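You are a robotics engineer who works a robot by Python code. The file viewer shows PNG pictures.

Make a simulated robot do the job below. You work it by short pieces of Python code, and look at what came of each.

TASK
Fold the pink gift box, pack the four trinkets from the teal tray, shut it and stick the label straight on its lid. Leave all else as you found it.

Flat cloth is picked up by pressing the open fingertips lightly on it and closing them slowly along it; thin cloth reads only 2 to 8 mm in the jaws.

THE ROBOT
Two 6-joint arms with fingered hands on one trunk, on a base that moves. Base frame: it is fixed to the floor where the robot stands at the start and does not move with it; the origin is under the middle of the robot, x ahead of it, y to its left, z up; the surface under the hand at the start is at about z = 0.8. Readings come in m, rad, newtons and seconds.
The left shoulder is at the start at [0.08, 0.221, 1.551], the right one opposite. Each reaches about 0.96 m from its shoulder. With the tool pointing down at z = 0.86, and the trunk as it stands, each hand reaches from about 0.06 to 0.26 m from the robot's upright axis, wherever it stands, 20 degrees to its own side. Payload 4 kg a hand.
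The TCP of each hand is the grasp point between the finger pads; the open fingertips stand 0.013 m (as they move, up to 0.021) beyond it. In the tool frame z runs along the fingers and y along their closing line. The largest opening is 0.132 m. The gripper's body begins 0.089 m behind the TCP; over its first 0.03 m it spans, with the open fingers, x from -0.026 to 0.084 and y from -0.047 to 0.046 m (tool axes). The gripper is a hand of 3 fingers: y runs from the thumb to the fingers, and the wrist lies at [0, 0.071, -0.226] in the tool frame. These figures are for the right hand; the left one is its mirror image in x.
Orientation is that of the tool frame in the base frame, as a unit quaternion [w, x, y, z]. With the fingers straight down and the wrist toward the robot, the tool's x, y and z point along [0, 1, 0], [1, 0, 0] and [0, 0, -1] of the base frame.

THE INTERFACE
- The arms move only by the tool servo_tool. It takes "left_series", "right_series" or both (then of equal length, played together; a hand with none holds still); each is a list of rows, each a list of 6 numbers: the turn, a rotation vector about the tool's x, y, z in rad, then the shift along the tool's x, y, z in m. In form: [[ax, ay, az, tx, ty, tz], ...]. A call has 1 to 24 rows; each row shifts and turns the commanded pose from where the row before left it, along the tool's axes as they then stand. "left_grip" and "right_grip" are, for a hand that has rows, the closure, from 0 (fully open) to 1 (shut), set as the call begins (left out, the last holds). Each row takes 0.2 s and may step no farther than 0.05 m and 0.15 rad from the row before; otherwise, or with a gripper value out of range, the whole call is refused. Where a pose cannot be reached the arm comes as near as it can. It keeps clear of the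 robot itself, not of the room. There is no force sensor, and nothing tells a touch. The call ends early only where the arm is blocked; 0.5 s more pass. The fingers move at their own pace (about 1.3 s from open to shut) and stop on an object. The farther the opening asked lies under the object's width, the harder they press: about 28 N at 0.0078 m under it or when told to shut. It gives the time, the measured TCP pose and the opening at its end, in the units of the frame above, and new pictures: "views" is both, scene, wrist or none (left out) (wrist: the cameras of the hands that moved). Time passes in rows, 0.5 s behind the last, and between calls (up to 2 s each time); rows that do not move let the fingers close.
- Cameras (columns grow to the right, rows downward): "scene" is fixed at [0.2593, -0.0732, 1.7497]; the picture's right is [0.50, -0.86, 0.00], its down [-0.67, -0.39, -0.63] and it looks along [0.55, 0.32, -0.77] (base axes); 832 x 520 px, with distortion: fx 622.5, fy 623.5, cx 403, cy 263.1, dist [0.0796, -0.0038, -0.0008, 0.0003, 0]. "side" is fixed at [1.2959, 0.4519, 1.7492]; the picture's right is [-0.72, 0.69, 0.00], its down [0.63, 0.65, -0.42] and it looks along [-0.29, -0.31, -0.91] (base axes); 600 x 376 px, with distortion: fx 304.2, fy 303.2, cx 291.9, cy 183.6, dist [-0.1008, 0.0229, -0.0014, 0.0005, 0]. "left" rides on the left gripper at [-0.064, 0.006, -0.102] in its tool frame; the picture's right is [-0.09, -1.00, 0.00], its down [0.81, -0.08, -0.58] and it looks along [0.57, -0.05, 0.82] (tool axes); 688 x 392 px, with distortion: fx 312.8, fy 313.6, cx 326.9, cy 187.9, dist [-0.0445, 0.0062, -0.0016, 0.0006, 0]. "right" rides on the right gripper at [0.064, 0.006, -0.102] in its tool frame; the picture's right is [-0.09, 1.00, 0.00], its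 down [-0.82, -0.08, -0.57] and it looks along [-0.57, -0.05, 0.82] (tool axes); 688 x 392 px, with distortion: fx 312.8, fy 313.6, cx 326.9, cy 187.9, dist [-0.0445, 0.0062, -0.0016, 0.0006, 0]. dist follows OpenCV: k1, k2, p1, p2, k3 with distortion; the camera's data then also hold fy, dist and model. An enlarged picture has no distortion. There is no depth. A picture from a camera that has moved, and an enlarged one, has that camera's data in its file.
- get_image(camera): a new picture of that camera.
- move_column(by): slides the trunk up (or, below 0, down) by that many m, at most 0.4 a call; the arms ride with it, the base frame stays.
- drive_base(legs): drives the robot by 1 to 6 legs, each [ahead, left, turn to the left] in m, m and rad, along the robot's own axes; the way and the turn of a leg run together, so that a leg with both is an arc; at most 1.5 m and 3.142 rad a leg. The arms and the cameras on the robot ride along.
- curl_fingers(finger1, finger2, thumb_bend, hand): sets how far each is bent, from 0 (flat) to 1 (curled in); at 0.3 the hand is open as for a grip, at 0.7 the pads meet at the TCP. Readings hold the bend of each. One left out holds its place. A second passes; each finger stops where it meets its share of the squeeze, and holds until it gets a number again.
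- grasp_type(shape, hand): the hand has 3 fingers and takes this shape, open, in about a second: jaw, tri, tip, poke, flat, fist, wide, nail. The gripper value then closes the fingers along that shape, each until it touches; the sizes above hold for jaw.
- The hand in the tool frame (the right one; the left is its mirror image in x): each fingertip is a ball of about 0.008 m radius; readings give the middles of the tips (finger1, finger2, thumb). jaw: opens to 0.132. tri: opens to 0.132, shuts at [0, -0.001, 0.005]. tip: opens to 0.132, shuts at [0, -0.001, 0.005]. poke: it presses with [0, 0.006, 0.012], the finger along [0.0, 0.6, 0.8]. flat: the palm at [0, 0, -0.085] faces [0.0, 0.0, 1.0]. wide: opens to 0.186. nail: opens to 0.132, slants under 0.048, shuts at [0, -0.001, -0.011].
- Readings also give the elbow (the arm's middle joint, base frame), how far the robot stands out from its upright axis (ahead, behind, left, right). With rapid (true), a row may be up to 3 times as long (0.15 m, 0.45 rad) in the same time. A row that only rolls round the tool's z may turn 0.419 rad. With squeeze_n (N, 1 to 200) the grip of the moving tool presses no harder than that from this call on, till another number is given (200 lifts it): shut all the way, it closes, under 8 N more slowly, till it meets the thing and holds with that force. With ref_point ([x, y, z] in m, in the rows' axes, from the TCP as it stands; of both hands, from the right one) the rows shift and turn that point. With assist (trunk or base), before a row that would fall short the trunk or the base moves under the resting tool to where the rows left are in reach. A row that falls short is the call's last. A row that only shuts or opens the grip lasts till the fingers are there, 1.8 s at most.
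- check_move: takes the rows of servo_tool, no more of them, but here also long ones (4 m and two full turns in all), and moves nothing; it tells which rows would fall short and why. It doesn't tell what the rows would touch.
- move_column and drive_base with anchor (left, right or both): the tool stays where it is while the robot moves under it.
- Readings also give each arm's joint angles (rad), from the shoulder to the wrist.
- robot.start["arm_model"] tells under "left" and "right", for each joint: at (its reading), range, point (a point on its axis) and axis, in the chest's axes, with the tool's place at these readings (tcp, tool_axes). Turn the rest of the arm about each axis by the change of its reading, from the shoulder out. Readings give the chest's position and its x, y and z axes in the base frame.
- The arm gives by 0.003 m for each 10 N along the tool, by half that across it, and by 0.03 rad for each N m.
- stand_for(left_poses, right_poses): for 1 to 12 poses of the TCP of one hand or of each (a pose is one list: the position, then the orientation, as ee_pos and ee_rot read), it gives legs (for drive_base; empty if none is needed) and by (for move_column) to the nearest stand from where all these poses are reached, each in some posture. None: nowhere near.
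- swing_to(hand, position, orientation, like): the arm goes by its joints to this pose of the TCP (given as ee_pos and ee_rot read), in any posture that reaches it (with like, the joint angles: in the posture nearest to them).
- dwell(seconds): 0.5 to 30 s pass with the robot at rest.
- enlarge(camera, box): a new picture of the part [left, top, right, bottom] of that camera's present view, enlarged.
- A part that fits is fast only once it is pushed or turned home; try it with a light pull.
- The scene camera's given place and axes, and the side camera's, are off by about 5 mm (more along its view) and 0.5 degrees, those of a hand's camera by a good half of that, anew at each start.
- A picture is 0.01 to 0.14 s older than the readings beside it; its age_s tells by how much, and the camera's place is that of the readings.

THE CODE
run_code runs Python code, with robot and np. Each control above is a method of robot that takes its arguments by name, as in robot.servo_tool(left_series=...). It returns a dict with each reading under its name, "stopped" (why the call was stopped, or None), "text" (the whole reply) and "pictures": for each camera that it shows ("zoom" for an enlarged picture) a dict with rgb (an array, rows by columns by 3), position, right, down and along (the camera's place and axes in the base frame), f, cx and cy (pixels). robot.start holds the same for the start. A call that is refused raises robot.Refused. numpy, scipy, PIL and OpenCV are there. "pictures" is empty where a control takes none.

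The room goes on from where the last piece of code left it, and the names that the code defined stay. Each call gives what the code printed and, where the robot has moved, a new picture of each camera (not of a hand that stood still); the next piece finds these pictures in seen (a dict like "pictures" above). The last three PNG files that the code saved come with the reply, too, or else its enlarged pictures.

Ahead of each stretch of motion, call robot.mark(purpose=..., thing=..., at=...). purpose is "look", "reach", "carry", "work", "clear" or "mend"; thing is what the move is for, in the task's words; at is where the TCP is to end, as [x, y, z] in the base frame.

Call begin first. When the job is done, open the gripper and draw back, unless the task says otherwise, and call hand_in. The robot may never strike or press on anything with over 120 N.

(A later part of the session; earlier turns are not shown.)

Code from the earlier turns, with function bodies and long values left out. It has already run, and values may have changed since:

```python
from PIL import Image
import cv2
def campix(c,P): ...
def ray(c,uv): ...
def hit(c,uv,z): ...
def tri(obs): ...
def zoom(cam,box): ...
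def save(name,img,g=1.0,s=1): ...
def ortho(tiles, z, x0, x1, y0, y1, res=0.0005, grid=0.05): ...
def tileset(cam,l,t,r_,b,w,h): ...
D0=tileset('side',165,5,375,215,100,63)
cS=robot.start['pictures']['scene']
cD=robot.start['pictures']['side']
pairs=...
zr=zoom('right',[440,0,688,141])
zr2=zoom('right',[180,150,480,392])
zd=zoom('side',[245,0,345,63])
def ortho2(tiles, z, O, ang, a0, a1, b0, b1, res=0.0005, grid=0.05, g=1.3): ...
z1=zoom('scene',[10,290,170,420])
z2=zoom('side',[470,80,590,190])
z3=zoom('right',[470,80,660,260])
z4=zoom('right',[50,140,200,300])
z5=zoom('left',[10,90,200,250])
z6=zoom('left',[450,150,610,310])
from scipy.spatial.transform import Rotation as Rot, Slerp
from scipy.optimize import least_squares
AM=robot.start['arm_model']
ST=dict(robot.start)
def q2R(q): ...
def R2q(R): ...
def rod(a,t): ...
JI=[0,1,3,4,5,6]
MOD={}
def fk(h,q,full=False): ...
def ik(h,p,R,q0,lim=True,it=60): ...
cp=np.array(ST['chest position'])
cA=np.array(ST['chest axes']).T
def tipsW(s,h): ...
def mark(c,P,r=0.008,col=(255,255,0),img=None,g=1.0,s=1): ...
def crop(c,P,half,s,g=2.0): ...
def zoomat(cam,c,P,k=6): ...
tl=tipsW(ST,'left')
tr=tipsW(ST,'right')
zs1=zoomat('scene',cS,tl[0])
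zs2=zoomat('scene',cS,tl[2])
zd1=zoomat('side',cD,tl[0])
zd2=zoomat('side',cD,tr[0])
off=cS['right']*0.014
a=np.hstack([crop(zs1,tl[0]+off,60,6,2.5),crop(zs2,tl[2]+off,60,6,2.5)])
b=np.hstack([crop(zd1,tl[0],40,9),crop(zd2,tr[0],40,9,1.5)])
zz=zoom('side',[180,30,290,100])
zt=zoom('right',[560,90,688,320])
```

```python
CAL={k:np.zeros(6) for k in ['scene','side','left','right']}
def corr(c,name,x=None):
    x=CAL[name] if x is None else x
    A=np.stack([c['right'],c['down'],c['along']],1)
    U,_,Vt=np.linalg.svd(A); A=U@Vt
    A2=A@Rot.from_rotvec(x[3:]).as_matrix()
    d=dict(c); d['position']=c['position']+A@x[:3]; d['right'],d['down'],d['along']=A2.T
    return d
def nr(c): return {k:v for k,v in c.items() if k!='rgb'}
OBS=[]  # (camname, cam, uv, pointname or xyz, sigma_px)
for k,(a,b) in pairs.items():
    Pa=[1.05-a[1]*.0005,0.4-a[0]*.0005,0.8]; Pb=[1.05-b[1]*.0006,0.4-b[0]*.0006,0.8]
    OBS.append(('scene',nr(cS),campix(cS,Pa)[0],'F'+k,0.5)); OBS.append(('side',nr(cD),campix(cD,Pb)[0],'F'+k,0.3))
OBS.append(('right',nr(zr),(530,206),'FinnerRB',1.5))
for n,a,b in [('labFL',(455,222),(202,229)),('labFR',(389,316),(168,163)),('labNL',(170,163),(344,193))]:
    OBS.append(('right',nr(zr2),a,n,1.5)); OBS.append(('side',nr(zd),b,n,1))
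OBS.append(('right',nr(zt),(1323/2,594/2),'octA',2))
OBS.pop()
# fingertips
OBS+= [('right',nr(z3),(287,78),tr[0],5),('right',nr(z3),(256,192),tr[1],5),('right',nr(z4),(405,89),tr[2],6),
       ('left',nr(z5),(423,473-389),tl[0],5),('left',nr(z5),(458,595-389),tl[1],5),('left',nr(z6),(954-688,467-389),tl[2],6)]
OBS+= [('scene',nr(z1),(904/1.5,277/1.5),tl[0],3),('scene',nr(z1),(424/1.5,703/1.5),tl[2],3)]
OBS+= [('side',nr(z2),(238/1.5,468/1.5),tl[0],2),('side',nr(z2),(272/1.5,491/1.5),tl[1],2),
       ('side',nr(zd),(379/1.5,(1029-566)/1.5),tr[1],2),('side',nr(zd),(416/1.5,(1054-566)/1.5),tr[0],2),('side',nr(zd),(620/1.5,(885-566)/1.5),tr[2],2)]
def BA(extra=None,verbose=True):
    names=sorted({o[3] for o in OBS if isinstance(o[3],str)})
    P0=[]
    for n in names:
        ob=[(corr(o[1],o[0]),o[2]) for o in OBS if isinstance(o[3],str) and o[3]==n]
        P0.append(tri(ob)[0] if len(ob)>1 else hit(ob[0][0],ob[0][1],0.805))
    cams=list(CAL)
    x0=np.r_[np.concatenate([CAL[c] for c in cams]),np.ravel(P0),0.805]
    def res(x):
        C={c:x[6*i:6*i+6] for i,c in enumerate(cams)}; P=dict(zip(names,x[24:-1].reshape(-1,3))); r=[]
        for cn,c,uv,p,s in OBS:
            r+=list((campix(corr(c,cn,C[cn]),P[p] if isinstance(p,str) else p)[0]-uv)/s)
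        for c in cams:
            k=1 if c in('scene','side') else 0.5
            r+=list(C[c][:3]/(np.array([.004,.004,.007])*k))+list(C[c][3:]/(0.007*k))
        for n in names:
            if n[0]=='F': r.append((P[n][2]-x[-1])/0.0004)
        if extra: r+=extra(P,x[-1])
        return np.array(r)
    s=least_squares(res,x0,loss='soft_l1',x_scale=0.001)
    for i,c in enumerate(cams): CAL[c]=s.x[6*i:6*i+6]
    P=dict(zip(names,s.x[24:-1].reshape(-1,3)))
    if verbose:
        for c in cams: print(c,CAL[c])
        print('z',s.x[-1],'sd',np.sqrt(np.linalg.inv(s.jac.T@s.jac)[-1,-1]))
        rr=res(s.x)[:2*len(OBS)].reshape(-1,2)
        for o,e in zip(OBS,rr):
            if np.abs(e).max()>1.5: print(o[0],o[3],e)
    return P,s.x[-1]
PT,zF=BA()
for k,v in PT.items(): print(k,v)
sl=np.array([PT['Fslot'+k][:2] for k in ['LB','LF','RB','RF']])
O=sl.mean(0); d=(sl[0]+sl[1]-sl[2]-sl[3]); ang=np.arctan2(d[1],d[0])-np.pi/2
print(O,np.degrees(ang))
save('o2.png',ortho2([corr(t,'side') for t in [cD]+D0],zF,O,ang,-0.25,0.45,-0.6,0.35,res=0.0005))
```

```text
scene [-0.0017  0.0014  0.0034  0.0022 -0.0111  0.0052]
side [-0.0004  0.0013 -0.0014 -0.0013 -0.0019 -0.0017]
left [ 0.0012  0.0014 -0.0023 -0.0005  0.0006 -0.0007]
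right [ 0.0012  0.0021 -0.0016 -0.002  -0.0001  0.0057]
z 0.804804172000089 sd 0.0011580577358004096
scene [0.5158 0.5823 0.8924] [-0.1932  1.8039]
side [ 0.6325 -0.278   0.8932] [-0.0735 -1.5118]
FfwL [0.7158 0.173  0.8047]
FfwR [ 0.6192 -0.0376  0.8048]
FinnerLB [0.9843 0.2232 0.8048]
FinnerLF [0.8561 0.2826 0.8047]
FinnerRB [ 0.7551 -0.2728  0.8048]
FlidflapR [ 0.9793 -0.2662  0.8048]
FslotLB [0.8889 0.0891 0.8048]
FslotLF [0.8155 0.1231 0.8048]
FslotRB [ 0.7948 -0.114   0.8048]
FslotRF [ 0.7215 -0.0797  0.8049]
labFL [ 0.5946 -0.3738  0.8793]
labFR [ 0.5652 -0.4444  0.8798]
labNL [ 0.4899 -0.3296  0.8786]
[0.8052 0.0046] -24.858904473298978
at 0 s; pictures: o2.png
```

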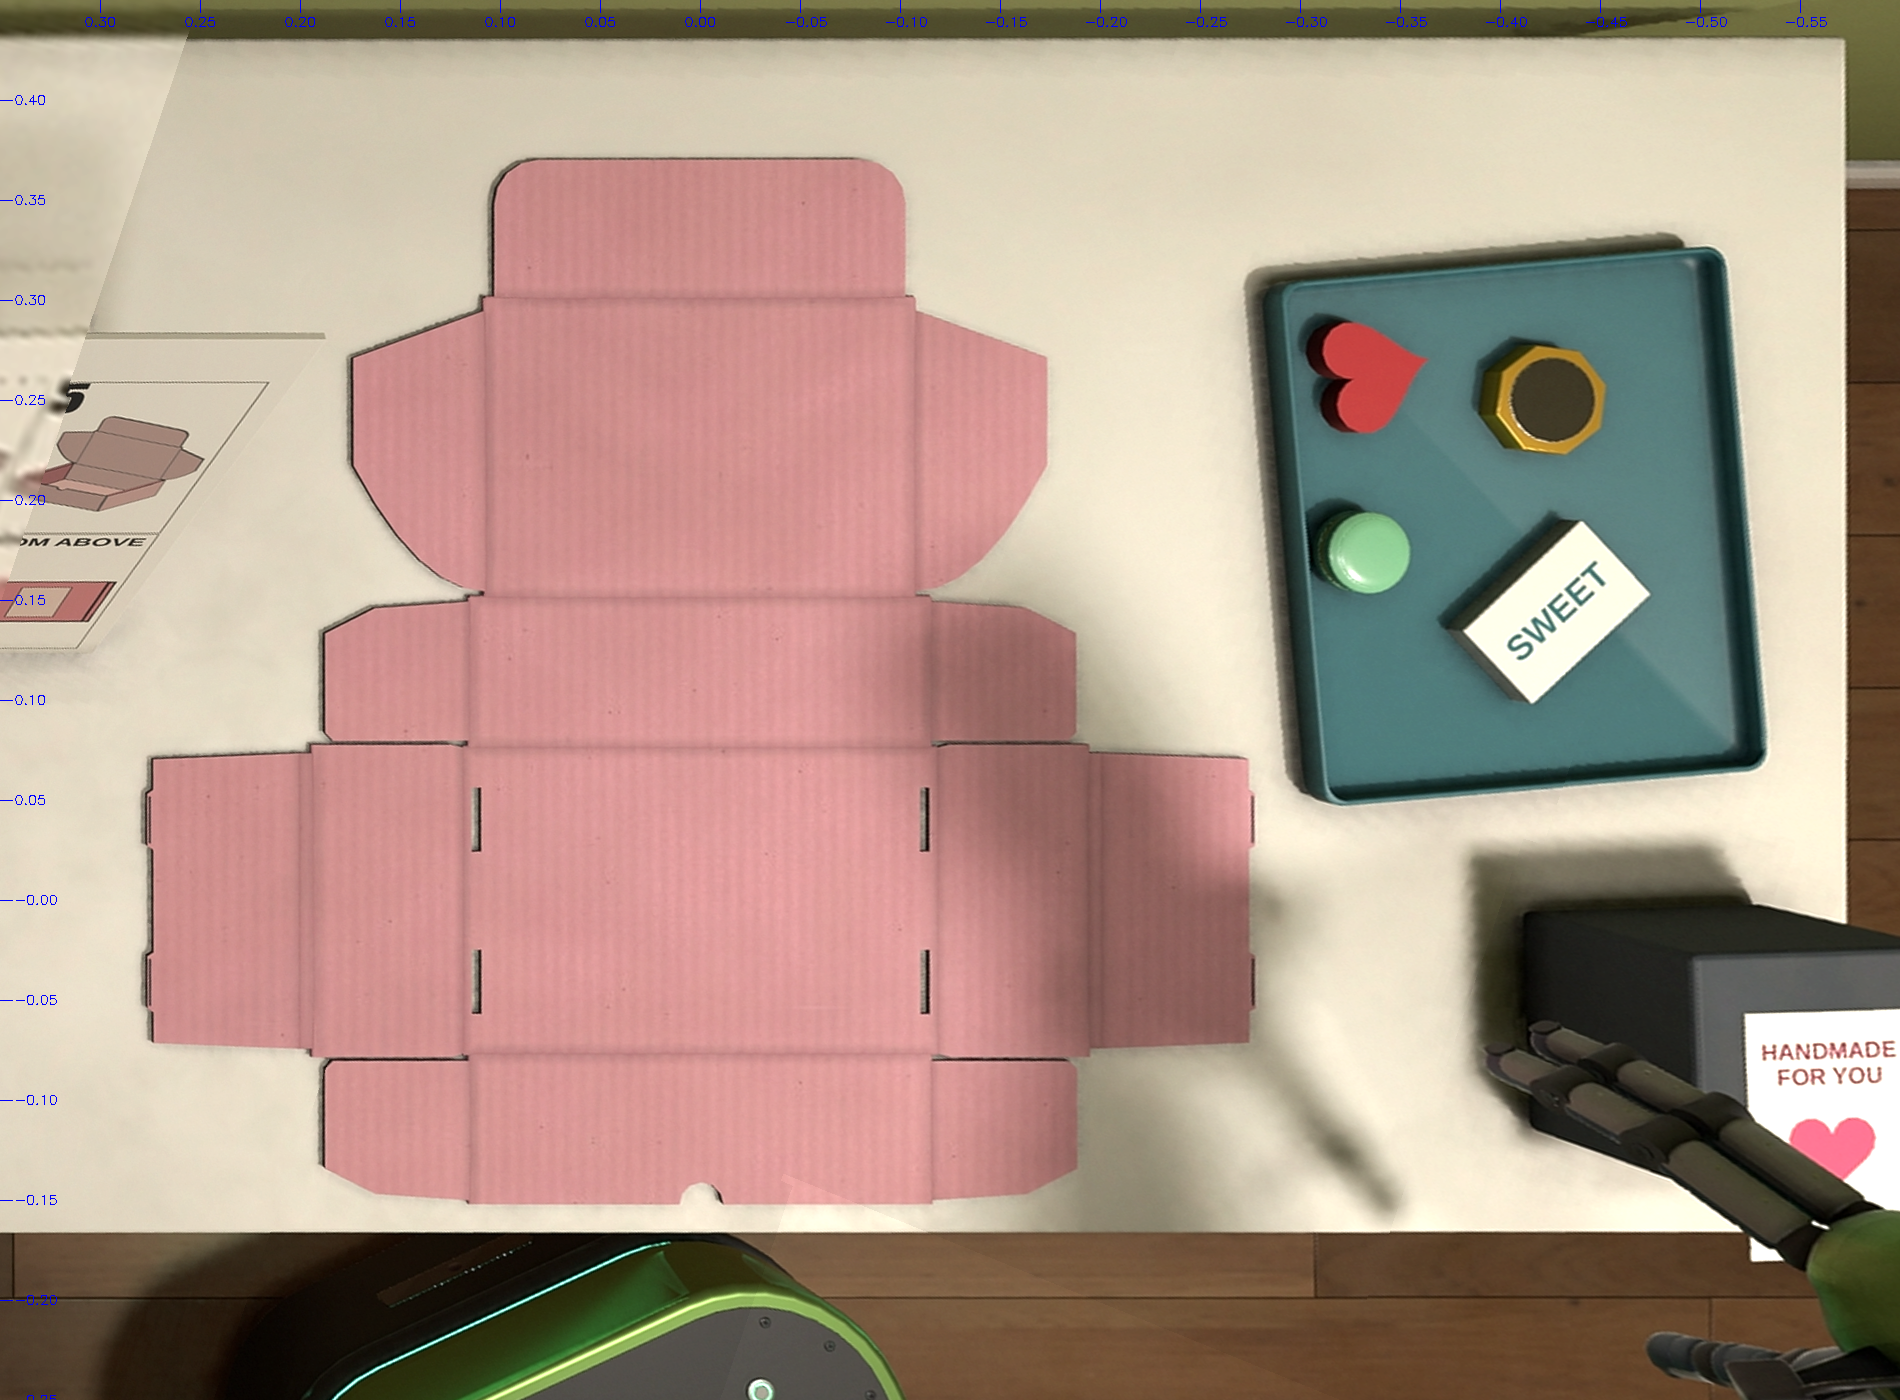

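```python
ZT=0.8033
def Rz(d): return Rot.from_euler('z',d,degrees=True).as_matrix()
def Rx(d): return Rot.from_euler('x',d,degrees=True).as_matrix()
def Ry(d): return Rot.from_euler('y',d,degrees=True).as_matrix()
RT=Rz(np.degrees(ang)); OT=np.array([O[0],O[1],ZT])
def W(p): return OT+np.array(p,float)@RT.T
def Tb(p): return (np.array(p,float)-OT)@RT
F0=np.array([[0,1,0],[1,0,0],[0,0,-1.]]).T
def ori(yaw=0,tilt=0,lean=0):
    # table frame. yaw: direction thumb->fingers; tilt: tool z toward the fingers' side; lean: tool z toward the left of that direction
    return Rz(yaw)@Rx(lean)@Ry(-tilt)@F0
def pose(R,P,loc=(0,0,0)): return (np.array(P,float)-R@np.array(loc,float),R)
def cur(h,s=None):
    s=s or ST
    return (Tb(s[h+'_ee_pos']),RT.T@q2R(s[h+'_ee_rot']))
def tipsT(h,s=None): return Tb(tipsW(s or ST,h))
def solve(h,ps,stand,q0=None):
    # stand: (a,b,chest z above table,heading deg)
    c=np.array(stand[:3]); Rc=Rz(stand[3] if len(stand)>3 else 0)
    p=(ps[0]-c)@Rc; R=Rc.T@ps[1]
    best=None
    seeds=[q0] if q0 is not None else [np.array([0,0.5,0.8,r4,-1.2,r6]) for r4 in(-1,0,1) for r6 in(-2,0,2)]
    for s in seeds:
        q,e=ik(h,p,R,s)
        m=np.min(np.minimum(q-MOD[h]['rng'][:,0],MOD[h]['rng'][:,1]-q))
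        sc=(e>1e-3)*10+e*100-m
        if best is None or sc<best[0]: best=(sc,q,e,m)
    return best[1:]
for uv in [(487,103),(470,104),(577,153),(440,290),(600,240)]:
    print(uv,Tb(hit(cD,uv,0.0)))
print('robot',Tb([0,0,0]),'scene cam',Tb(cS['position']),'side',Tb(cD['position']))
K={'Lhold0':('left',(np.array([-0.03,0.03,0.012]),ori(66,0,-35))),
   'Lhold1':('left',(np.array([-0.165,0.03,0.012]),ori(66,0,-35))),
   'Lsaw':('left',(np.array([-0.165,0.03,0.012]),Ry(-18)@ori(66,0,-35))),
   'Lup':('left',(np.array([-0.11,0.03,0.012]),ori(90,0,0))),
   'Rnotch':('right',pose(ori(120,55),[0.0,-0.09,0.012],[0,-0.075,0.004])),
   'Rbehind':('right',pose(ori(150,30),[-0.07,-0.09,0.06],[0,-0.075,0.004])),
   'Rfront':('right',pose(ori(0,70),[-0.28,-0.05,-0.012],[0,-0.075,0.004])),
   'Rfront2':('right',pose(ori(0,45),[-0.19,-0.05,0.06],[0,-0.075,0.004])),
   'Rside':('right',pose(ori(0,70),[-0.2,-0.18,-0.012],[0,-0.075,0.004])),
   'Rsweet':('right',(np.array([0.14,-0.41,0.02]),ori(45,0,0))),
   'Rheart':('right',(np.array([0.26,-0.32,0.02]),ori(160,0,0))),
   'Rlabel':('right',(np.array([-0.155,-0.47,0.076]),ori(0,80,0)))}
for stand in [(-0.62,0,0.747),(-0.62,0,0.62),(-0.66,0,0.55),(-0.58,0,0.45)]:
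    print(stand)
    for k,(h,ps) in K.items():
        q,e,m=solve(h,ps,stand); pts=fk(h,q,True)[2]+np.array(stand[:3])
        print('  ',k,np.round(q,2),round(e,3),round(m,2),'elbow',np.round(pts[2],2),'wrist',np.round(pts[4],2))
print(robot.check_move(right_series=[[0,0,0.1,0.02,0,0]])['text'])
```

```text
(487, 103) [-1.6396 -0.3264 -0.8033]
(470, 104) [-1.4997 -0.3588 -0.8033]
(577, 153) [-2.045   0.2754 -0.8033]
(440, 290) [-0.5814  0.7342 -0.8033]
(600, 240) [-1.7341  0.8504 -0.8033]
robot [-0.7286 -0.3427 -0.8033] scene cam [-0.4626 -0.3001  0.9464] side [0.2572 0.6121 0.9459]
(-0.62, 0, 0.747)
   Lhold0 [-0.17  0.33  0.7   1.07 -0.99  0.48] 0.0 0.67 elbow [-0.39  0.19  0.41] wrist [-0.12  0.15  0.2 ]
   Lhold1 [-0.25 -0.1   1.25  1.01 -0.99  0.65] 0.0 1.02 elbow [-0.54  0.22  0.37] wrist [-0.25  0.15  0.2 ]
   Lsaw [-0.3  -0.17  1.18  1.28 -0.73  0.17] 0.0 0.99 elbow [-0.57  0.23  0.37] wrist [-0.31  0.15  0.16]
   Lup [-0.27  0.3   0.89  0.77 -1.11  1.51] 0.0 0.85 elbow [-0.4   0.18  0.4 ] wrist [-0.11  0.1   0.24]
   Rnotch [-0.07  0.69  0.41  0.22 -1.23 -2.11] 0.048 0.37 elbow [-0.28 -0.2   0.48] wrist [ 0.01 -0.18  0.3 ]
   Rbehind [-0.29  0.3   1.18 -0.13 -1.36 -2.31] 0.0 0.65 elbow [-0.4  -0.18  0.4 ] wrist [-0.08 -0.08  0.33]
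   Rfront [-1.06 -0.36  1.49 -0.57 -0.94  1.35] 0.0 0.79 elbow [-0.59 -0.31  0.38] wrist [-0.45 -0.05  0.2 ]
   Rfront2 [-0.53 -0.1   1.65 -0.04 -1.48  0.53] 0.0 0.53 elbow [-0.54 -0.22  0.37] wrist [-0.25 -0.05  0.33]
   Rside [-0.23 -0.39  1.51 -0.2  -0.62  0.36] 0.0 0.76 elbow [-0.65 -0.25  0.39] wrist [-0.37 -0.18  0.2 ]
   Rsweet [ 0.19  0.82  0.33 -0.44 -1.56 -0.81] 0.177 0.3 elbow [-0.25 -0.28  0.52] wrist [ 0.04 -0.34  0.35]
   Rheart [ 0.11  0.96  0.03 -0.12 -0.29 -2.79] 0.178 0.0 elbow [-0.22 -0.26  0.56] wrist [ 0.05 -0.28  0.35]
   Rlabel [ 0.95 -0.06  1.17  0.78 -0.83 -1.41] 0.0 0.92 elbow [-0.53 -0.23  0.37] wrist [-0.36 -0.47  0.18]
(-0.62, 0, 0.62)
   Lhold0 [-0.17  0.14  1.37  0.88 -1.26  0.92] 0.0 0.75 elbow [-0.45  0.2   0.26] wrist [-0.12  0.15  0.2 ]
   Lhold1 [-0.25 -0.21  1.75  0.86 -1.22  0.99] 0.0 0.79 elbow [-0.58  0.23  0.25] wrist [-0.25  0.15  0.2 ]
   Lsaw [-0.3  -0.33  1.73  0.95 -0.9   0.65] 0.0 0.83 elbow [-0.62  0.24  0.25] wrist [-0.31  0.15  0.16]
   Lup [-0.27  0.18  1.43  0.68 -1.44  1.81] 0.0 0.57 elbow [-0.44  0.19  0.26] wrist [-0.11  0.1   0.24]
   Rnotch [-0.07  0.68  0.73  0.23 -1.53 -2.05] 0.0 0.47 elbow [-0.28 -0.2   0.35] wrist [ 0.05 -0.18  0.26]
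   Rbehind [-0.29  0.29  1.56 -0.13 -1.73 -2.36] 0.0 0.28 elbow [-0.4  -0.18  0.27] wrist [-0.08 -0.08  0.33]
   Rfront [-1.05 -0.48  1.97 -0.47 -1.25  1.15] 0.0 0.6 elbow [-0.61 -0.34  0.27] wrist [-0.45 -0.05  0.2 ]
   Rfront2 [-0.53 -0.08  2.   -0.05 -1.85  0.51] 0.0 0.16 elbow [-0.54 -0.22  0.24] wrist [-0.25 -0.05  0.33]
   Rside [-0.23 -0.52  1.99 -0.14 -0.96  0.28] 0.0 0.58 elbow [-0.69 -0.26  0.28] wrist [-0.37 -0.18  0.2 ]
   Rsweet [ 0.19  0.87  0.49 -0.5  -1.74 -0.95] 0.111 0.26 elbow [-0.24 -0.28  0.41] wrist [ 0.08 -0.34  0.3 ]
   Rheart [ 0.1   0.86  0.49 -0.13 -0.67 -2.85] 0.112 0.15 elbow [-0.24 -0.25  0.41] wrist [ 0.09 -0.29  0.3 ]
   Rlabel [ 0.95 -0.19  1.69  0.61 -1.13 -1.11] 0.0 0.87 elbow [-0.56 -0.19  0.24] wrist [-0.36 -0.47  0.18]
(-0.66, 0, 0.55)
   Lhold0 [-0.16  0.24  1.44  0.85 -1.39  1.05] 0.0 0.62 elbow [-0.46  0.2   0.2 ] wrist [-0.12  0.15  0.2 ]
   Lhold1 [-0.22 -0.12  1.86  0.82 -1.38  1.14] 0.0 0.62 elbow [-0.59  0.22  0.17] wrist [-0.25  0.15  0.2 ]
   Lsaw [-0.26 -0.26  1.88  0.85 -1.07  0.83] 0.0 0.68 elbow [-0.64  0.23  0.18] wrist [-0.31  0.15  0.16]
   Lup [-0.25  0.3   1.48  0.67 -1.58  1.89] 0.0 0.43 elbow [-0.44  0.18  0.2 ] wrist [-0.11  0.1   0.24]
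   Rnotch [-0.07  0.81  0.7   0.23 -1.63 -2.03] 0.0 0.38 elbow [-0.29 -0.2   0.32] wrist [ 0.05 -0.18  0.26]
   Rbehind [-0.27  0.44  1.54 -0.13 -1.86 -2.4 ] 0.0 0.14 elbow [-0.4  -0.17  0.23] wrist [-0.08 -0.08  0.33]
   Rfront [-0.9  -0.43  2.14 -0.41 -1.38  0.91] 0.0 0.42 elbow [-0.66 -0.32  0.19] wrist [-0.45 -0.05  0.2 ]
   Rfront2 [-0.47  0.07  2.05 -0.04 -2.01  0.45] 0.014 0.0 elbow [-0.53 -0.19  0.18] wrist [-0.25 -0.05  0.33]
   Rside [-0.19 -0.43  2.14 -0.1  -1.2   0.2 ] 0.0 0.43 elbow [-0.7  -0.25  0.19] wrist [-0.37 -0.18  0.2 ]
   Rsweet [ 0.18  1.1   0.2  -0.5  -1.69 -0.91] 0.123 0.17 elbow [-0.24 -0.28  0.41] wrist [ 0.08 -0.34  0.29]
   Rheart [ 0.1   1.1   0.2  -0.17 -0.6  -2.82] 0.122 0.16 elbow [-0.23 -0.26  0.41] wrist [ 0.08 -0.29  0.29]
   Rlabel [ 0.85 -0.14  1.85  0.53 -1.25 -0.9 ] 0.0 0.72 elbow [-0.59 -0.21  0.17] wrist [-0.36 -0.47  0.18]
(-0.58, 0, 0.45)
   Lhold0 [-0.19  0.08  1.95  0.82 -1.6   1.32] 0.0 0.41 elbow [-0.44  0.21  0.08] wrist [-0.12  0.15  0.2 ]
   Lhold1 [-0.28 -0.27  2.3   0.77 -1.54  1.38] 0.0 0.27 elbow [-0.56  0.24  0.08] wrist [-0.25  0.15  0.2 ]
   Lsaw [-0.35 -0.45  2.32  0.72 -1.18  1.09] 0.0 0.25 elbow [-0.62  0.26  0.1 ] wrist [-0.31  0.15  0.16]
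   Lup [-0.29  0.17  1.96  0.69 -1.82  2.15] 0.0 0.18 elbow [-0.41  0.19  0.09] wrist [-0.11  0.1   0.24]
   Rnotch [-0.07  0.56  1.44  0.27 -2.01 -1.89] 0.037 0.0 elbow [-0.27 -0.2   0.15] wrist [ 0.05 -0.18  0.26]
   Rbehind [-0.32  0.4   1.97 -0.17 -2.01 -2.41] 0.09 0.0 elbow [-0.33 -0.17  0.12] wrist [-0.08 -0.08  0.34]
   Rfront [-1.25 -0.5   2.48 -0.5  -1.77  1.09] 0.0 0.09 elbow [-0.55 -0.36  0.1 ] wrist [-0.45 -0.05  0.2 ]
   Rfront2 [-0.6   0.08  2.47 -0.08 -2.01  0.54] 0.182 0.0 elbow [-0.45 -0.18  0.08] wrist [-0.27 -0.06  0.34]
   Rside [-0.3  -0.63  2.54 -0.15 -1.41  0.28] 0.0 0.02 elbow [-0.69 -0.28  0.12] wrist [-0.37 -0.18  0.2 ]
   Rsweet [ 0.2   1.05  0.5  -0.59 -1.91 -1.07] 0.016 0.09 elbow [-0.17 -0.29  0.3 ] wrist [ 0.17 -0.36  0.25]
   Rheart [ 0.11  1.11  0.36 -0.2  -0.8  -2.81] 0.013 0.19 elbow [-0.15 -0.26  0.32] wrist [ 0.18 -0.29  0.25]
   Rlabel [ 1.06 -0.21  2.22  0.59 -1.61 -0.92] 0.0 0.35 elbow [-0.52 -0.19  0.08] wrist [-0.36 -0.47  0.18]
every row is in reach
right fingertips at the last pose, as now bent (base frame): [[0.631, -0.242, 0.894], [0.629, -0.265, 0.894], [0.482, -0.239, 0.895]]
at 0 s; pictures: scene, side
```

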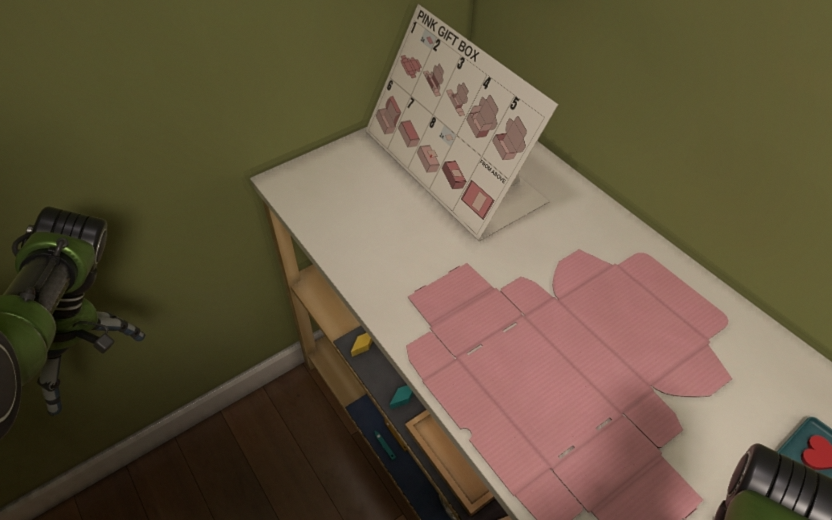

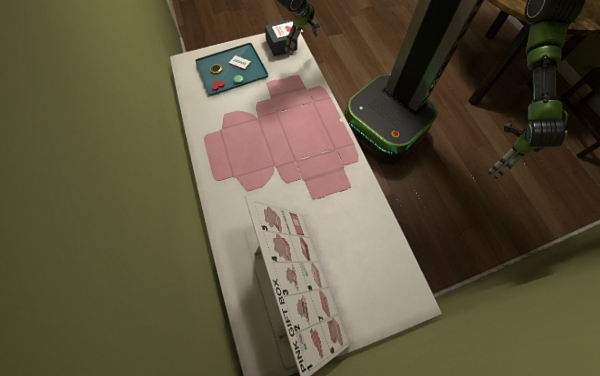

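```python
for rows in [[[0,0,0,0,0,0]],[[0,0,1.0,0.1,0,0]],[[0,0,0.5,0,0,0],[0,0,0,0.1,0,0]]]:
    r=robot.check_move(right_series=rows); print(r['text']); print([k for k in r.keys()])
print(tipsW(ST,'right'))
r=robot.check_move(left_series=[[0,0,0,0,0,0]]); print(r['text']); print(tipsW(ST,'left'))
r=robot.stand_for(left_poses=[list(W([-0.03,0.03,0.012]))+R2q(RT@ori(66,0,-35))]); print(r['text'])
```

```text
every row is in reach
right fingertips at the last pose, as now bent (base frame): [[0.63, -0.254, 0.894], [0.63, -0.278, 0.894], [0.481, -0.266, 0.895]]
['stopped', 'text', 'every row is in reach', 'right fingertips at the last pose, as now bent (base frame)', 'pictures']
every row is in reach
right fingertips at the last pose, as now bent (base frame): [[0.606, -0.222, 0.894], [0.586, -0.235, 0.894], [0.516, -0.103, 0.895]]
['stopped', 'text', 'every row is in reach', 'right fingertips at the last pose, as now bent (base frame)', 'pictures']
right hand would fall short: row 2 (row 2: the arm is stretched; short by 0.008 m and 0.0 rad; the last pose is in reach with the trunk moved by -0.05 m; with assist the robot looks for a place from which the rows are in reach)
right fingertips at the last pose, as now bent (base frame): [[0.675, -0.203, 0.894], [0.663, -0.224, 0.894], [0.538, -0.142, 0.895]]
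['stopped', 'text', 'right hand would fall short', 'right fingertips at the last pose, as now bent (base frame)', 'pictures']
[[ 0.6323 -0.2528  0.8935]
 [ 0.6325 -0.278   0.8932]
 [ 0.483  -0.2647  0.8945]]
every row is in reach
left fingertips at the last pose, as now bent (base frame): [[0.515, 0.581, 0.894], [0.515, 0.605, 0.894], [0.366, 0.593, 0.895]]
[[0.5158 0.5823 0.8924]
 [0.5159 0.6067 0.8922]
 [0.3669 0.5945 0.894 ]]
legs: [[0.225, 0.0, 0.0]]
by: -0.2
at 0 s; pictures: scene, side
```

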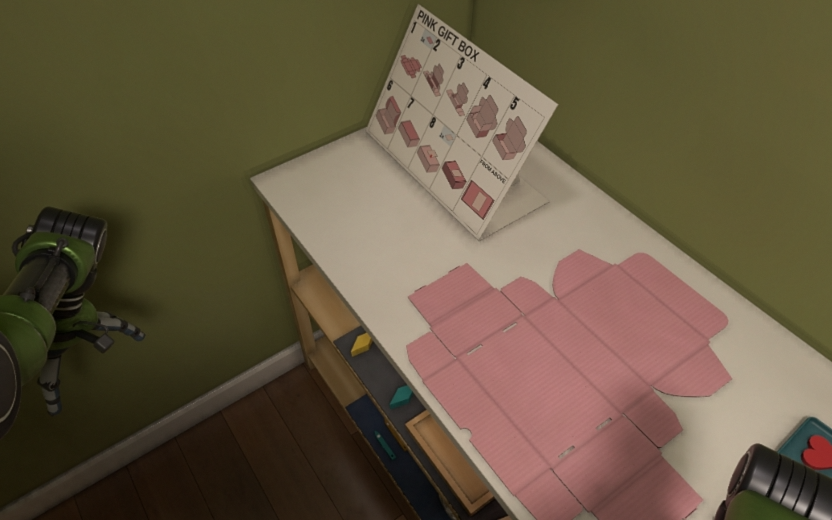

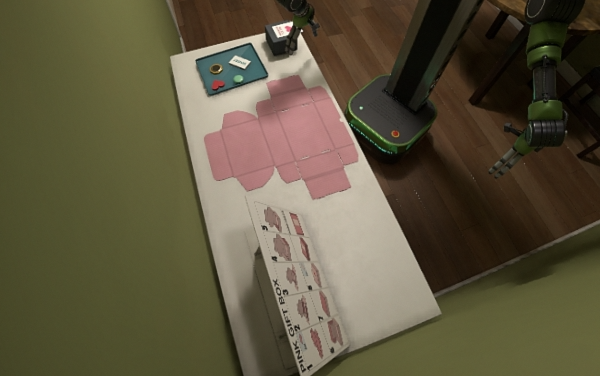

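```python
CMD={}
def upd(r):
    for k,v in r.items():
        if k not in('pictures','text'): ST[k]=v
    return r
def standT():
    c=Tb(ST['chest position']); return (c[0],c[1],c[2],np.degrees(ST['robot x, y, heading'][2]-ang))
def ypr(R):
    # inverse of ori
    return Rot.from_matrix(R@F0.T).as_euler('ZXY',degrees=True)[[0,2,1]]*np.array([1,-1,1])
def show(hs=('left','right')):
    for h in hs:
        p,R=cur(h); s=''
        if h in CMD: s=' err(mm) %s rot %s'%(np.round((p-CMD[h][0])*1000,1),np.round(Rot.from_matrix(R@CMD[h][1].T).as_rotvec(degrees=True),1))
        print(h,np.round(p,4),'yaw,tilt,lean',np.round(ypr(R),1),'gap',ST[h+'_finger_gap'],s)
        print('   tips',np.round(tipsT(h),4).tolist(),'q',np.array(ST[h+'_joint angles'])[JI])
    print('t',ST['t'],'stand',np.round(standT(),3),'stopped',ST.get('stopped'))
def sync(hs=('left','right')):
    for h in hs: CMD[h]=cur(h)
def leg_to(a,b,hd=0):
    x,y,th=ST['robot x, y, heading']; d=W([a,b,0])[:2]-[x,y]; t=ang+np.radians(hd)-th
    d=np.array([[np.cos(th),np.sin(th)],[-np.sin(th),np.cos(th)]])@d
    if abs(t)>1e-4:
        V=np.array([[np.sin(t),-(1-np.cos(t))],[1-np.cos(t),np.sin(t)]])/t; d=np.linalg.solve(V,d)
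    return [float(d[0]),float(d[1]),float(t)]
def mk(purpose,thing,p): robot.mark(purpose=purpose,thing=thing,at=[float(x) for x in W(p)])
L=leg_to(-0.60,0.0); print(L)
mk('reach','pink gift box',[-0.03,0.03,0.012])
r=upd(robot.drive_base(legs=[L])); print(r['text']); sync(); show()
```

```text
[0.1997373865452033, 0.3115943032776539, -0.43386973149781394]
t: 2.9
left_ee_pos: [0.9063, 0.6144, 0.8963]
left_ee_rot: [-0.001, 0.841, 0.541, -0.002]
left_finger_gap: 0.1319
left_shape: jaw
left_bend: [0.3, 0.3, 0.3]
left_fingertips: [[-0.0125, 0.0737, 0.0055], [0.0119, 0.0738, 0.0057], [-0.0001, -0.0752, 0.0041]]
left_joint angles: [0.712, 0.668, 0.0, 0.55, -0.442, -1.763, -0.675]
left_elbow: [0.6721, 0.4966, 1.2802]
right_ee_pos: [0.6537, -0.2138, 0.8979]
right_ee_rot: [-0.001, 0.841, 0.541, -0.002]
right_finger_gap: 0.132
right_shape: jaw
right_bend: [0.3, 0.3, 0.3]
right_fingertips: [[0.012, 0.0739, 0.0043], [-0.0132, 0.0741, 0.0046], [0.0001, -0.0754, 0.0037]]
right_joint angles: [0.082, 0.541, 0.0, 0.773, -0.059, -2.011, -0.087]
right_elbow: [0.4362, -0.0871, 1.2527]
trunk travel left (down, up): [-0.803, 0.037]
robot x, y, heading: [0.2568, 0.2615, -0.424]
stands out: [0.687, 0.29, 0.65, 0.306]
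chest position: [0.2624, 0.2593, 1.5504]
chest axes: [[0.9096, -0.4154, -0.0038], [0.4154, 0.9096, -0.0019], [0.0043, 0.0001, 1.0]]
left [-0.1646  0.5958  0.093 ] yaw,tilt,lean [ 0.4 -0.2 -0.1] gap 0.1319  err(mm) [0. 0. 0.] rot [0. 0. 0.]
   tips [[-0.0908, 0.5837, 0.0872], [-0.0909, 0.6081, 0.087], [-0.2398, 0.5952, 0.0892]] q [ 0.712  0.668  0.55  -0.442 -1.763 -0.675]
right [-0.0456 -0.2619  0.0946] yaw,tilt,lean [ 0.4 -0.2 -0.1] gap 0.132  err(mm) [0. 0. 0.] rot [0. 0. 0.]
   tips [[0.0282, -0.2494, 0.09], [0.0285, -0.2746, 0.0897], [-0.121, -0.2623, 0.0912]] q [ 0.082  0.541  0.773 -0.059 -2.011 -0.087]
t 2.9 stand [-0.6    0.003  0.747  0.565] stopped None
at 3 s; pictures: scene, right, left, side
```

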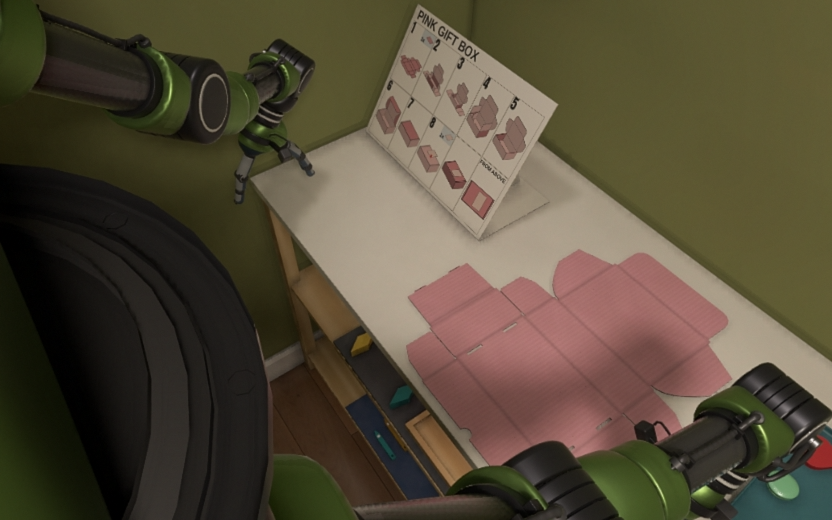

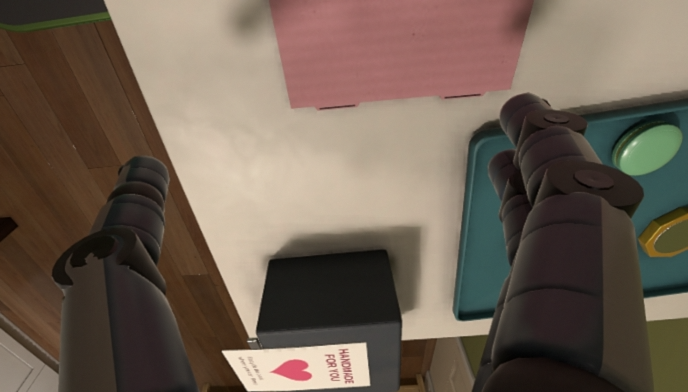

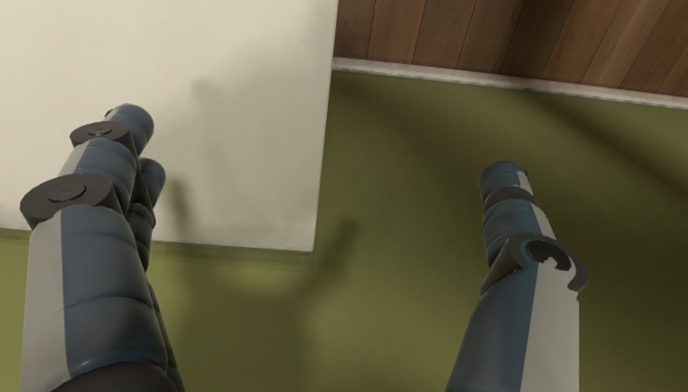

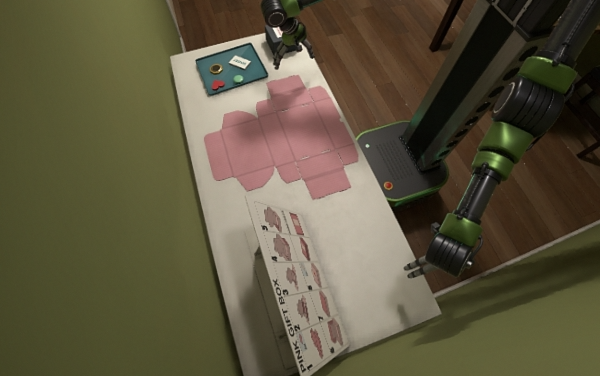

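```python
zA=zoom('right',[270,20,560,185]); zB=zoom('right',[560,100,688,280]); zC=zoom('right',[200,240,470,392])
im=mark(corr(zA,'right'),[PT['FinnerRB'],W([-0.071,-0.274,0.0015])],r=0.001,g=1.3,s=2)
Image.fromarray(im).save('a.png')
Image.fromarray(mark(corr(zC,'right'),[PT['labFL'],PT['labNL']],r=0.001,g=1.3,s=2)).save('b.png')
save('c.png',zB['rgb'],1.4,2)
```

```text
at 3 s; pictures: a.png, b.png, c.png
```

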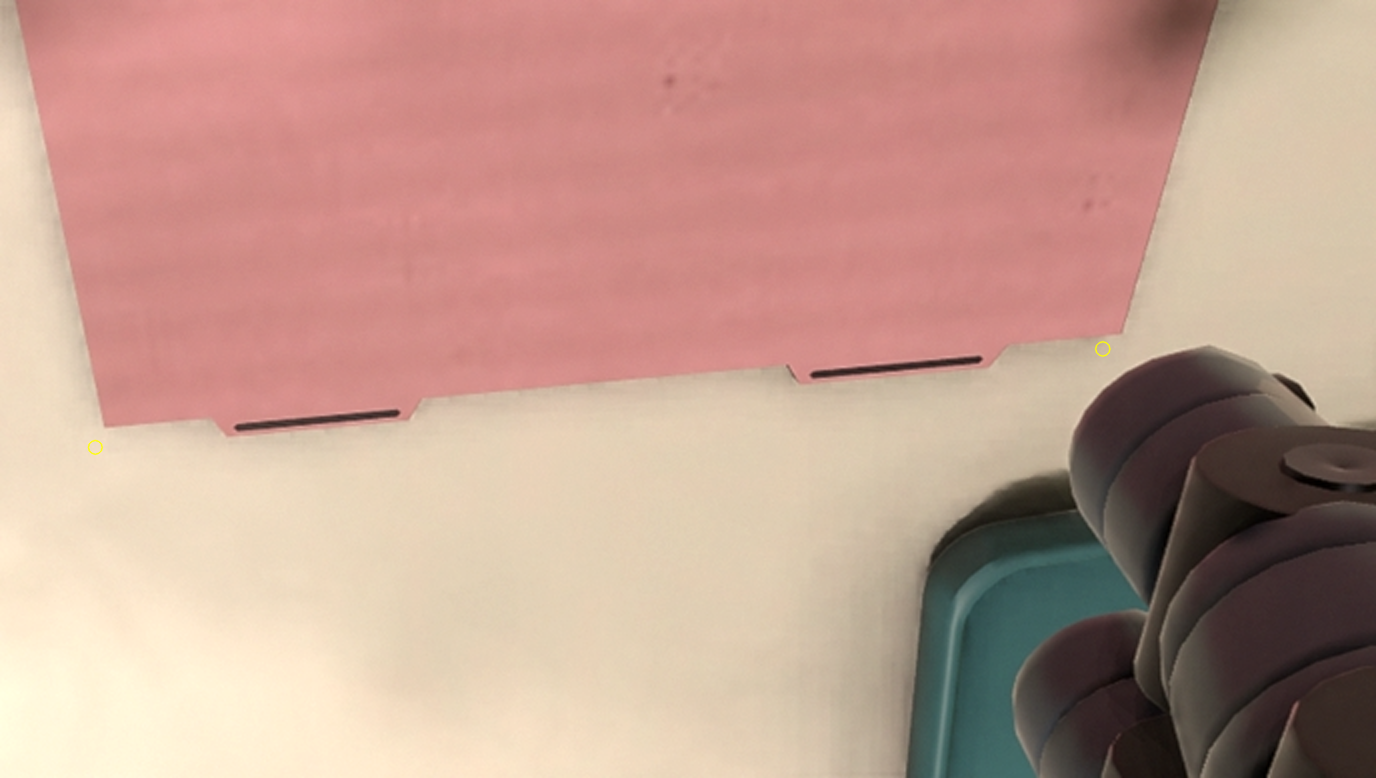

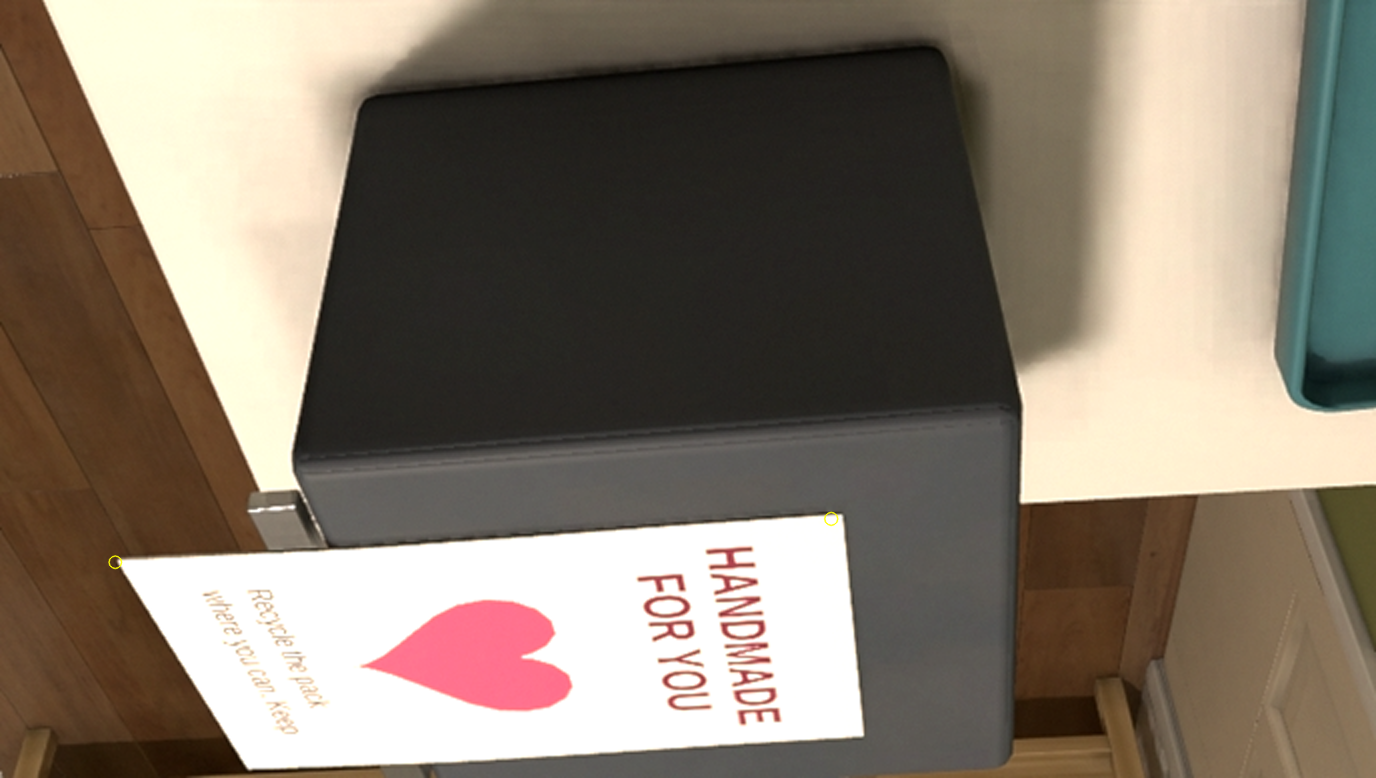

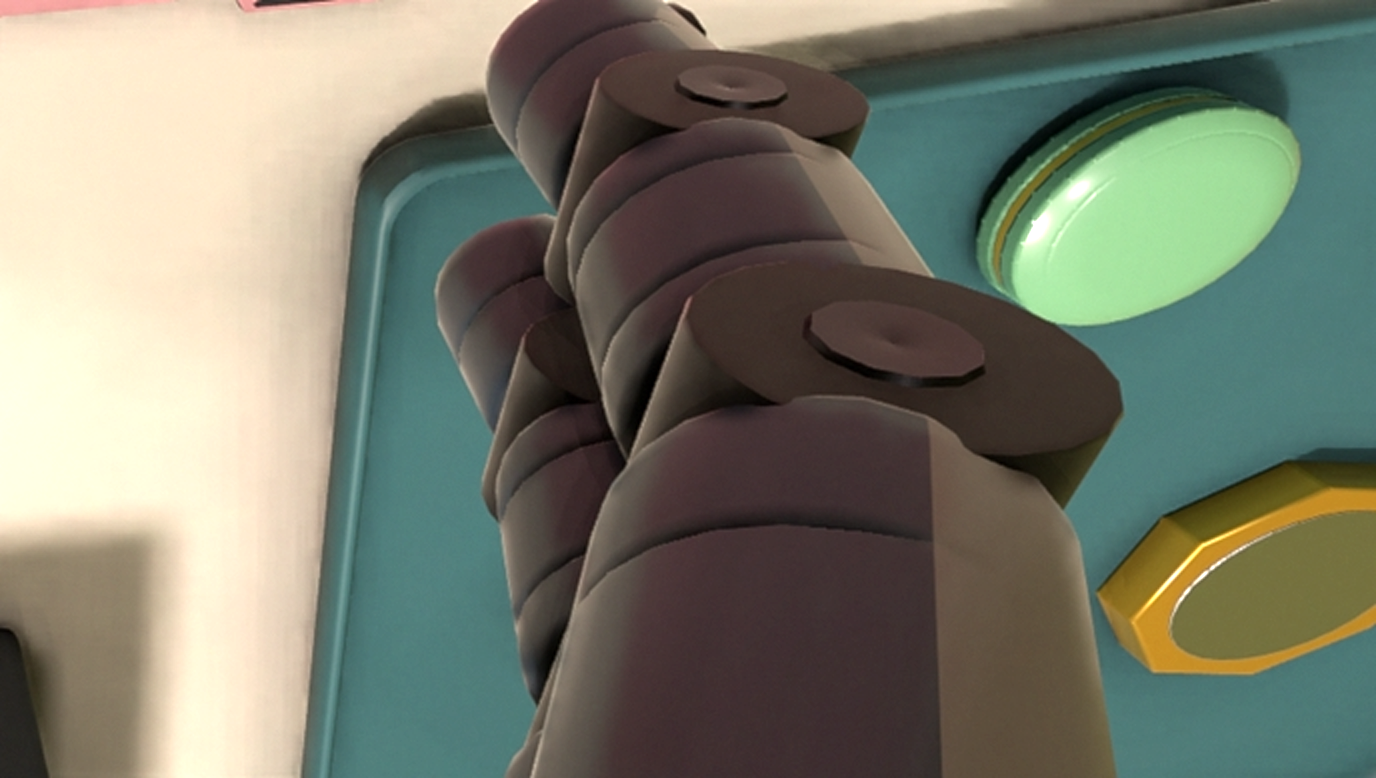

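```python
OBS+=[('right',nr(zA),(1123/2,333/2),'FinnerRB',2),('right',nr(zA),(105/2,427/2),'FinnerRF',2),
      ('right',nr(zC),(843/2,514/2),'labFL',2),('right',nr(zC),(864/2,736/2),'labFR',2),('right',nr(zC),(120/2,560/2),'labNL',2),('right',nr(zC),(249/2,769/2),'labNR',2),
      ('right',nr(zr2),(152,277),'labNR',1.5)]
OBS.append(('side',nr(cD),campix(cD,[1.05-721*.0006,0.4-1031*.0006,0.8])[0],'FinnerRF',0.3))
PT,zF=BA()
for k,v in PT.items(): print(k,Tb(v))
s0=robot.start
def toolray(c,uv,h,s):
    p=np.array(s[h+'_ee_pos']);R=q2R(s[h+'_ee_rot']); c=corr(c,h)
    return (c['position']-p)@R, ray(c,uv)@R
for n,c,uv in [('DIP',z3,(364,86)),('PIP',z3,(448,216))]:
    o,d=toolray(c,uv,'right',s0)
    for x in(0.021,0.024): print(n,o+d*(x-o[0])/d[0])
pL=np.array(s0['left_ee_pos']);RL=q2R(s0['left_ee_rot'])
for n,a,b in [('DIP',(885,256),(337,488-389)),('PIP',(810,223),(256,636-389)),('tPIP',(413,568),(1073-688,643-389))]:
    p,e=tri([(corr(z1,'scene'),np.array(a)/1.5),(corr(z5 if n!='tPIP' else z6,'left'),b)]); print(n,(p-pL)@RL,e)
for n,a,b in [('cam',(697,318),(442,340)),('f1base',(655,205),(485,470))]:
    p,e=tri([(corr(z1,'scene'),np.array(a)/1.5),(corr(z2,'side'),np.array(b)/2)]); print(n,(p-pL)@RL,e)
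```

```text
scene [-0.0018  0.0005  0.0025  0.0017 -0.0108  0.0043]
side [-0.0005  0.0025 -0.0035 -0.0013 -0.0027 -0.0016]
left [ 0.0012  0.0014 -0.0023 -0.0005  0.0006 -0.0007]
right [ 0.0009  0.0024 -0.0013 -0.0022  0.0017  0.0085]
z 0.8039892599463379 sd 0.0011756017205403798
scene [0.5158 0.5823 0.8924] [-0.1755  1.7485]
side [ 0.6325 -0.278   0.8932] [ 0.6831 -1.6709]
right FinnerRB [-2.6244  2.0922]
side FinnerRF [0.4334 1.8102]
FfwL [-0.1511  0.1155  0.0006]
FfwR [-0.1502 -0.1166  0.0007]
FinnerLB [0.0717 0.2744 0.0007]
FinnerLF [-0.0699  0.2743  0.0006]
FinnerRB [ 0.0734 -0.273   0.0006]
FinnerRF [-0.0689 -0.2722  0.0007]
FlidflapR [ 0.2737 -0.1726  0.0008]
FslotLB [0.0416 0.1123 0.0007]
FslotLF [-0.0395  0.1122  0.0007]
FslotRB [ 0.0418 -0.112   0.0008]
FslotRF [-0.0394 -0.1118  0.0008]
labFL [-0.0308 -0.4338  0.0748]
labFR [-0.0282 -0.5103  0.0755]
labNL [-0.1455 -0.4375  0.074 ]
labNR [-0.1427 -0.5128  0.0755]
DIP [ 0.021   0.068  -0.0218]
DIP [ 0.024   0.0634 -0.0279]
PIP [ 0.021   0.0578 -0.0521]
PIP [ 0.024   0.0539 -0.056 ]
DIP [-0.0208  0.0703 -0.0187] [array([0.4, 0.9]), array([-1.8,  2.7])]
PIP [-0.0216  0.0583 -0.0505] [array([0.8, 0.7]), array([-0.5,  4.5])]
tPIP [-0.0102 -0.0595 -0.0479] [array([-0.3, -0.3]), array([ 0.1, -1.4])]
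cam [-0.0703  0.0065 -0.1159] [array([-1.8, -0.6]), array([-0.8,  0. ])]
f1base [-0.0161  0.0309 -0.0906] [array([-1.6, -0.5]), array([-0.8,  0. ])]
at 3 s; pictures: none, as the robot has not moved
```

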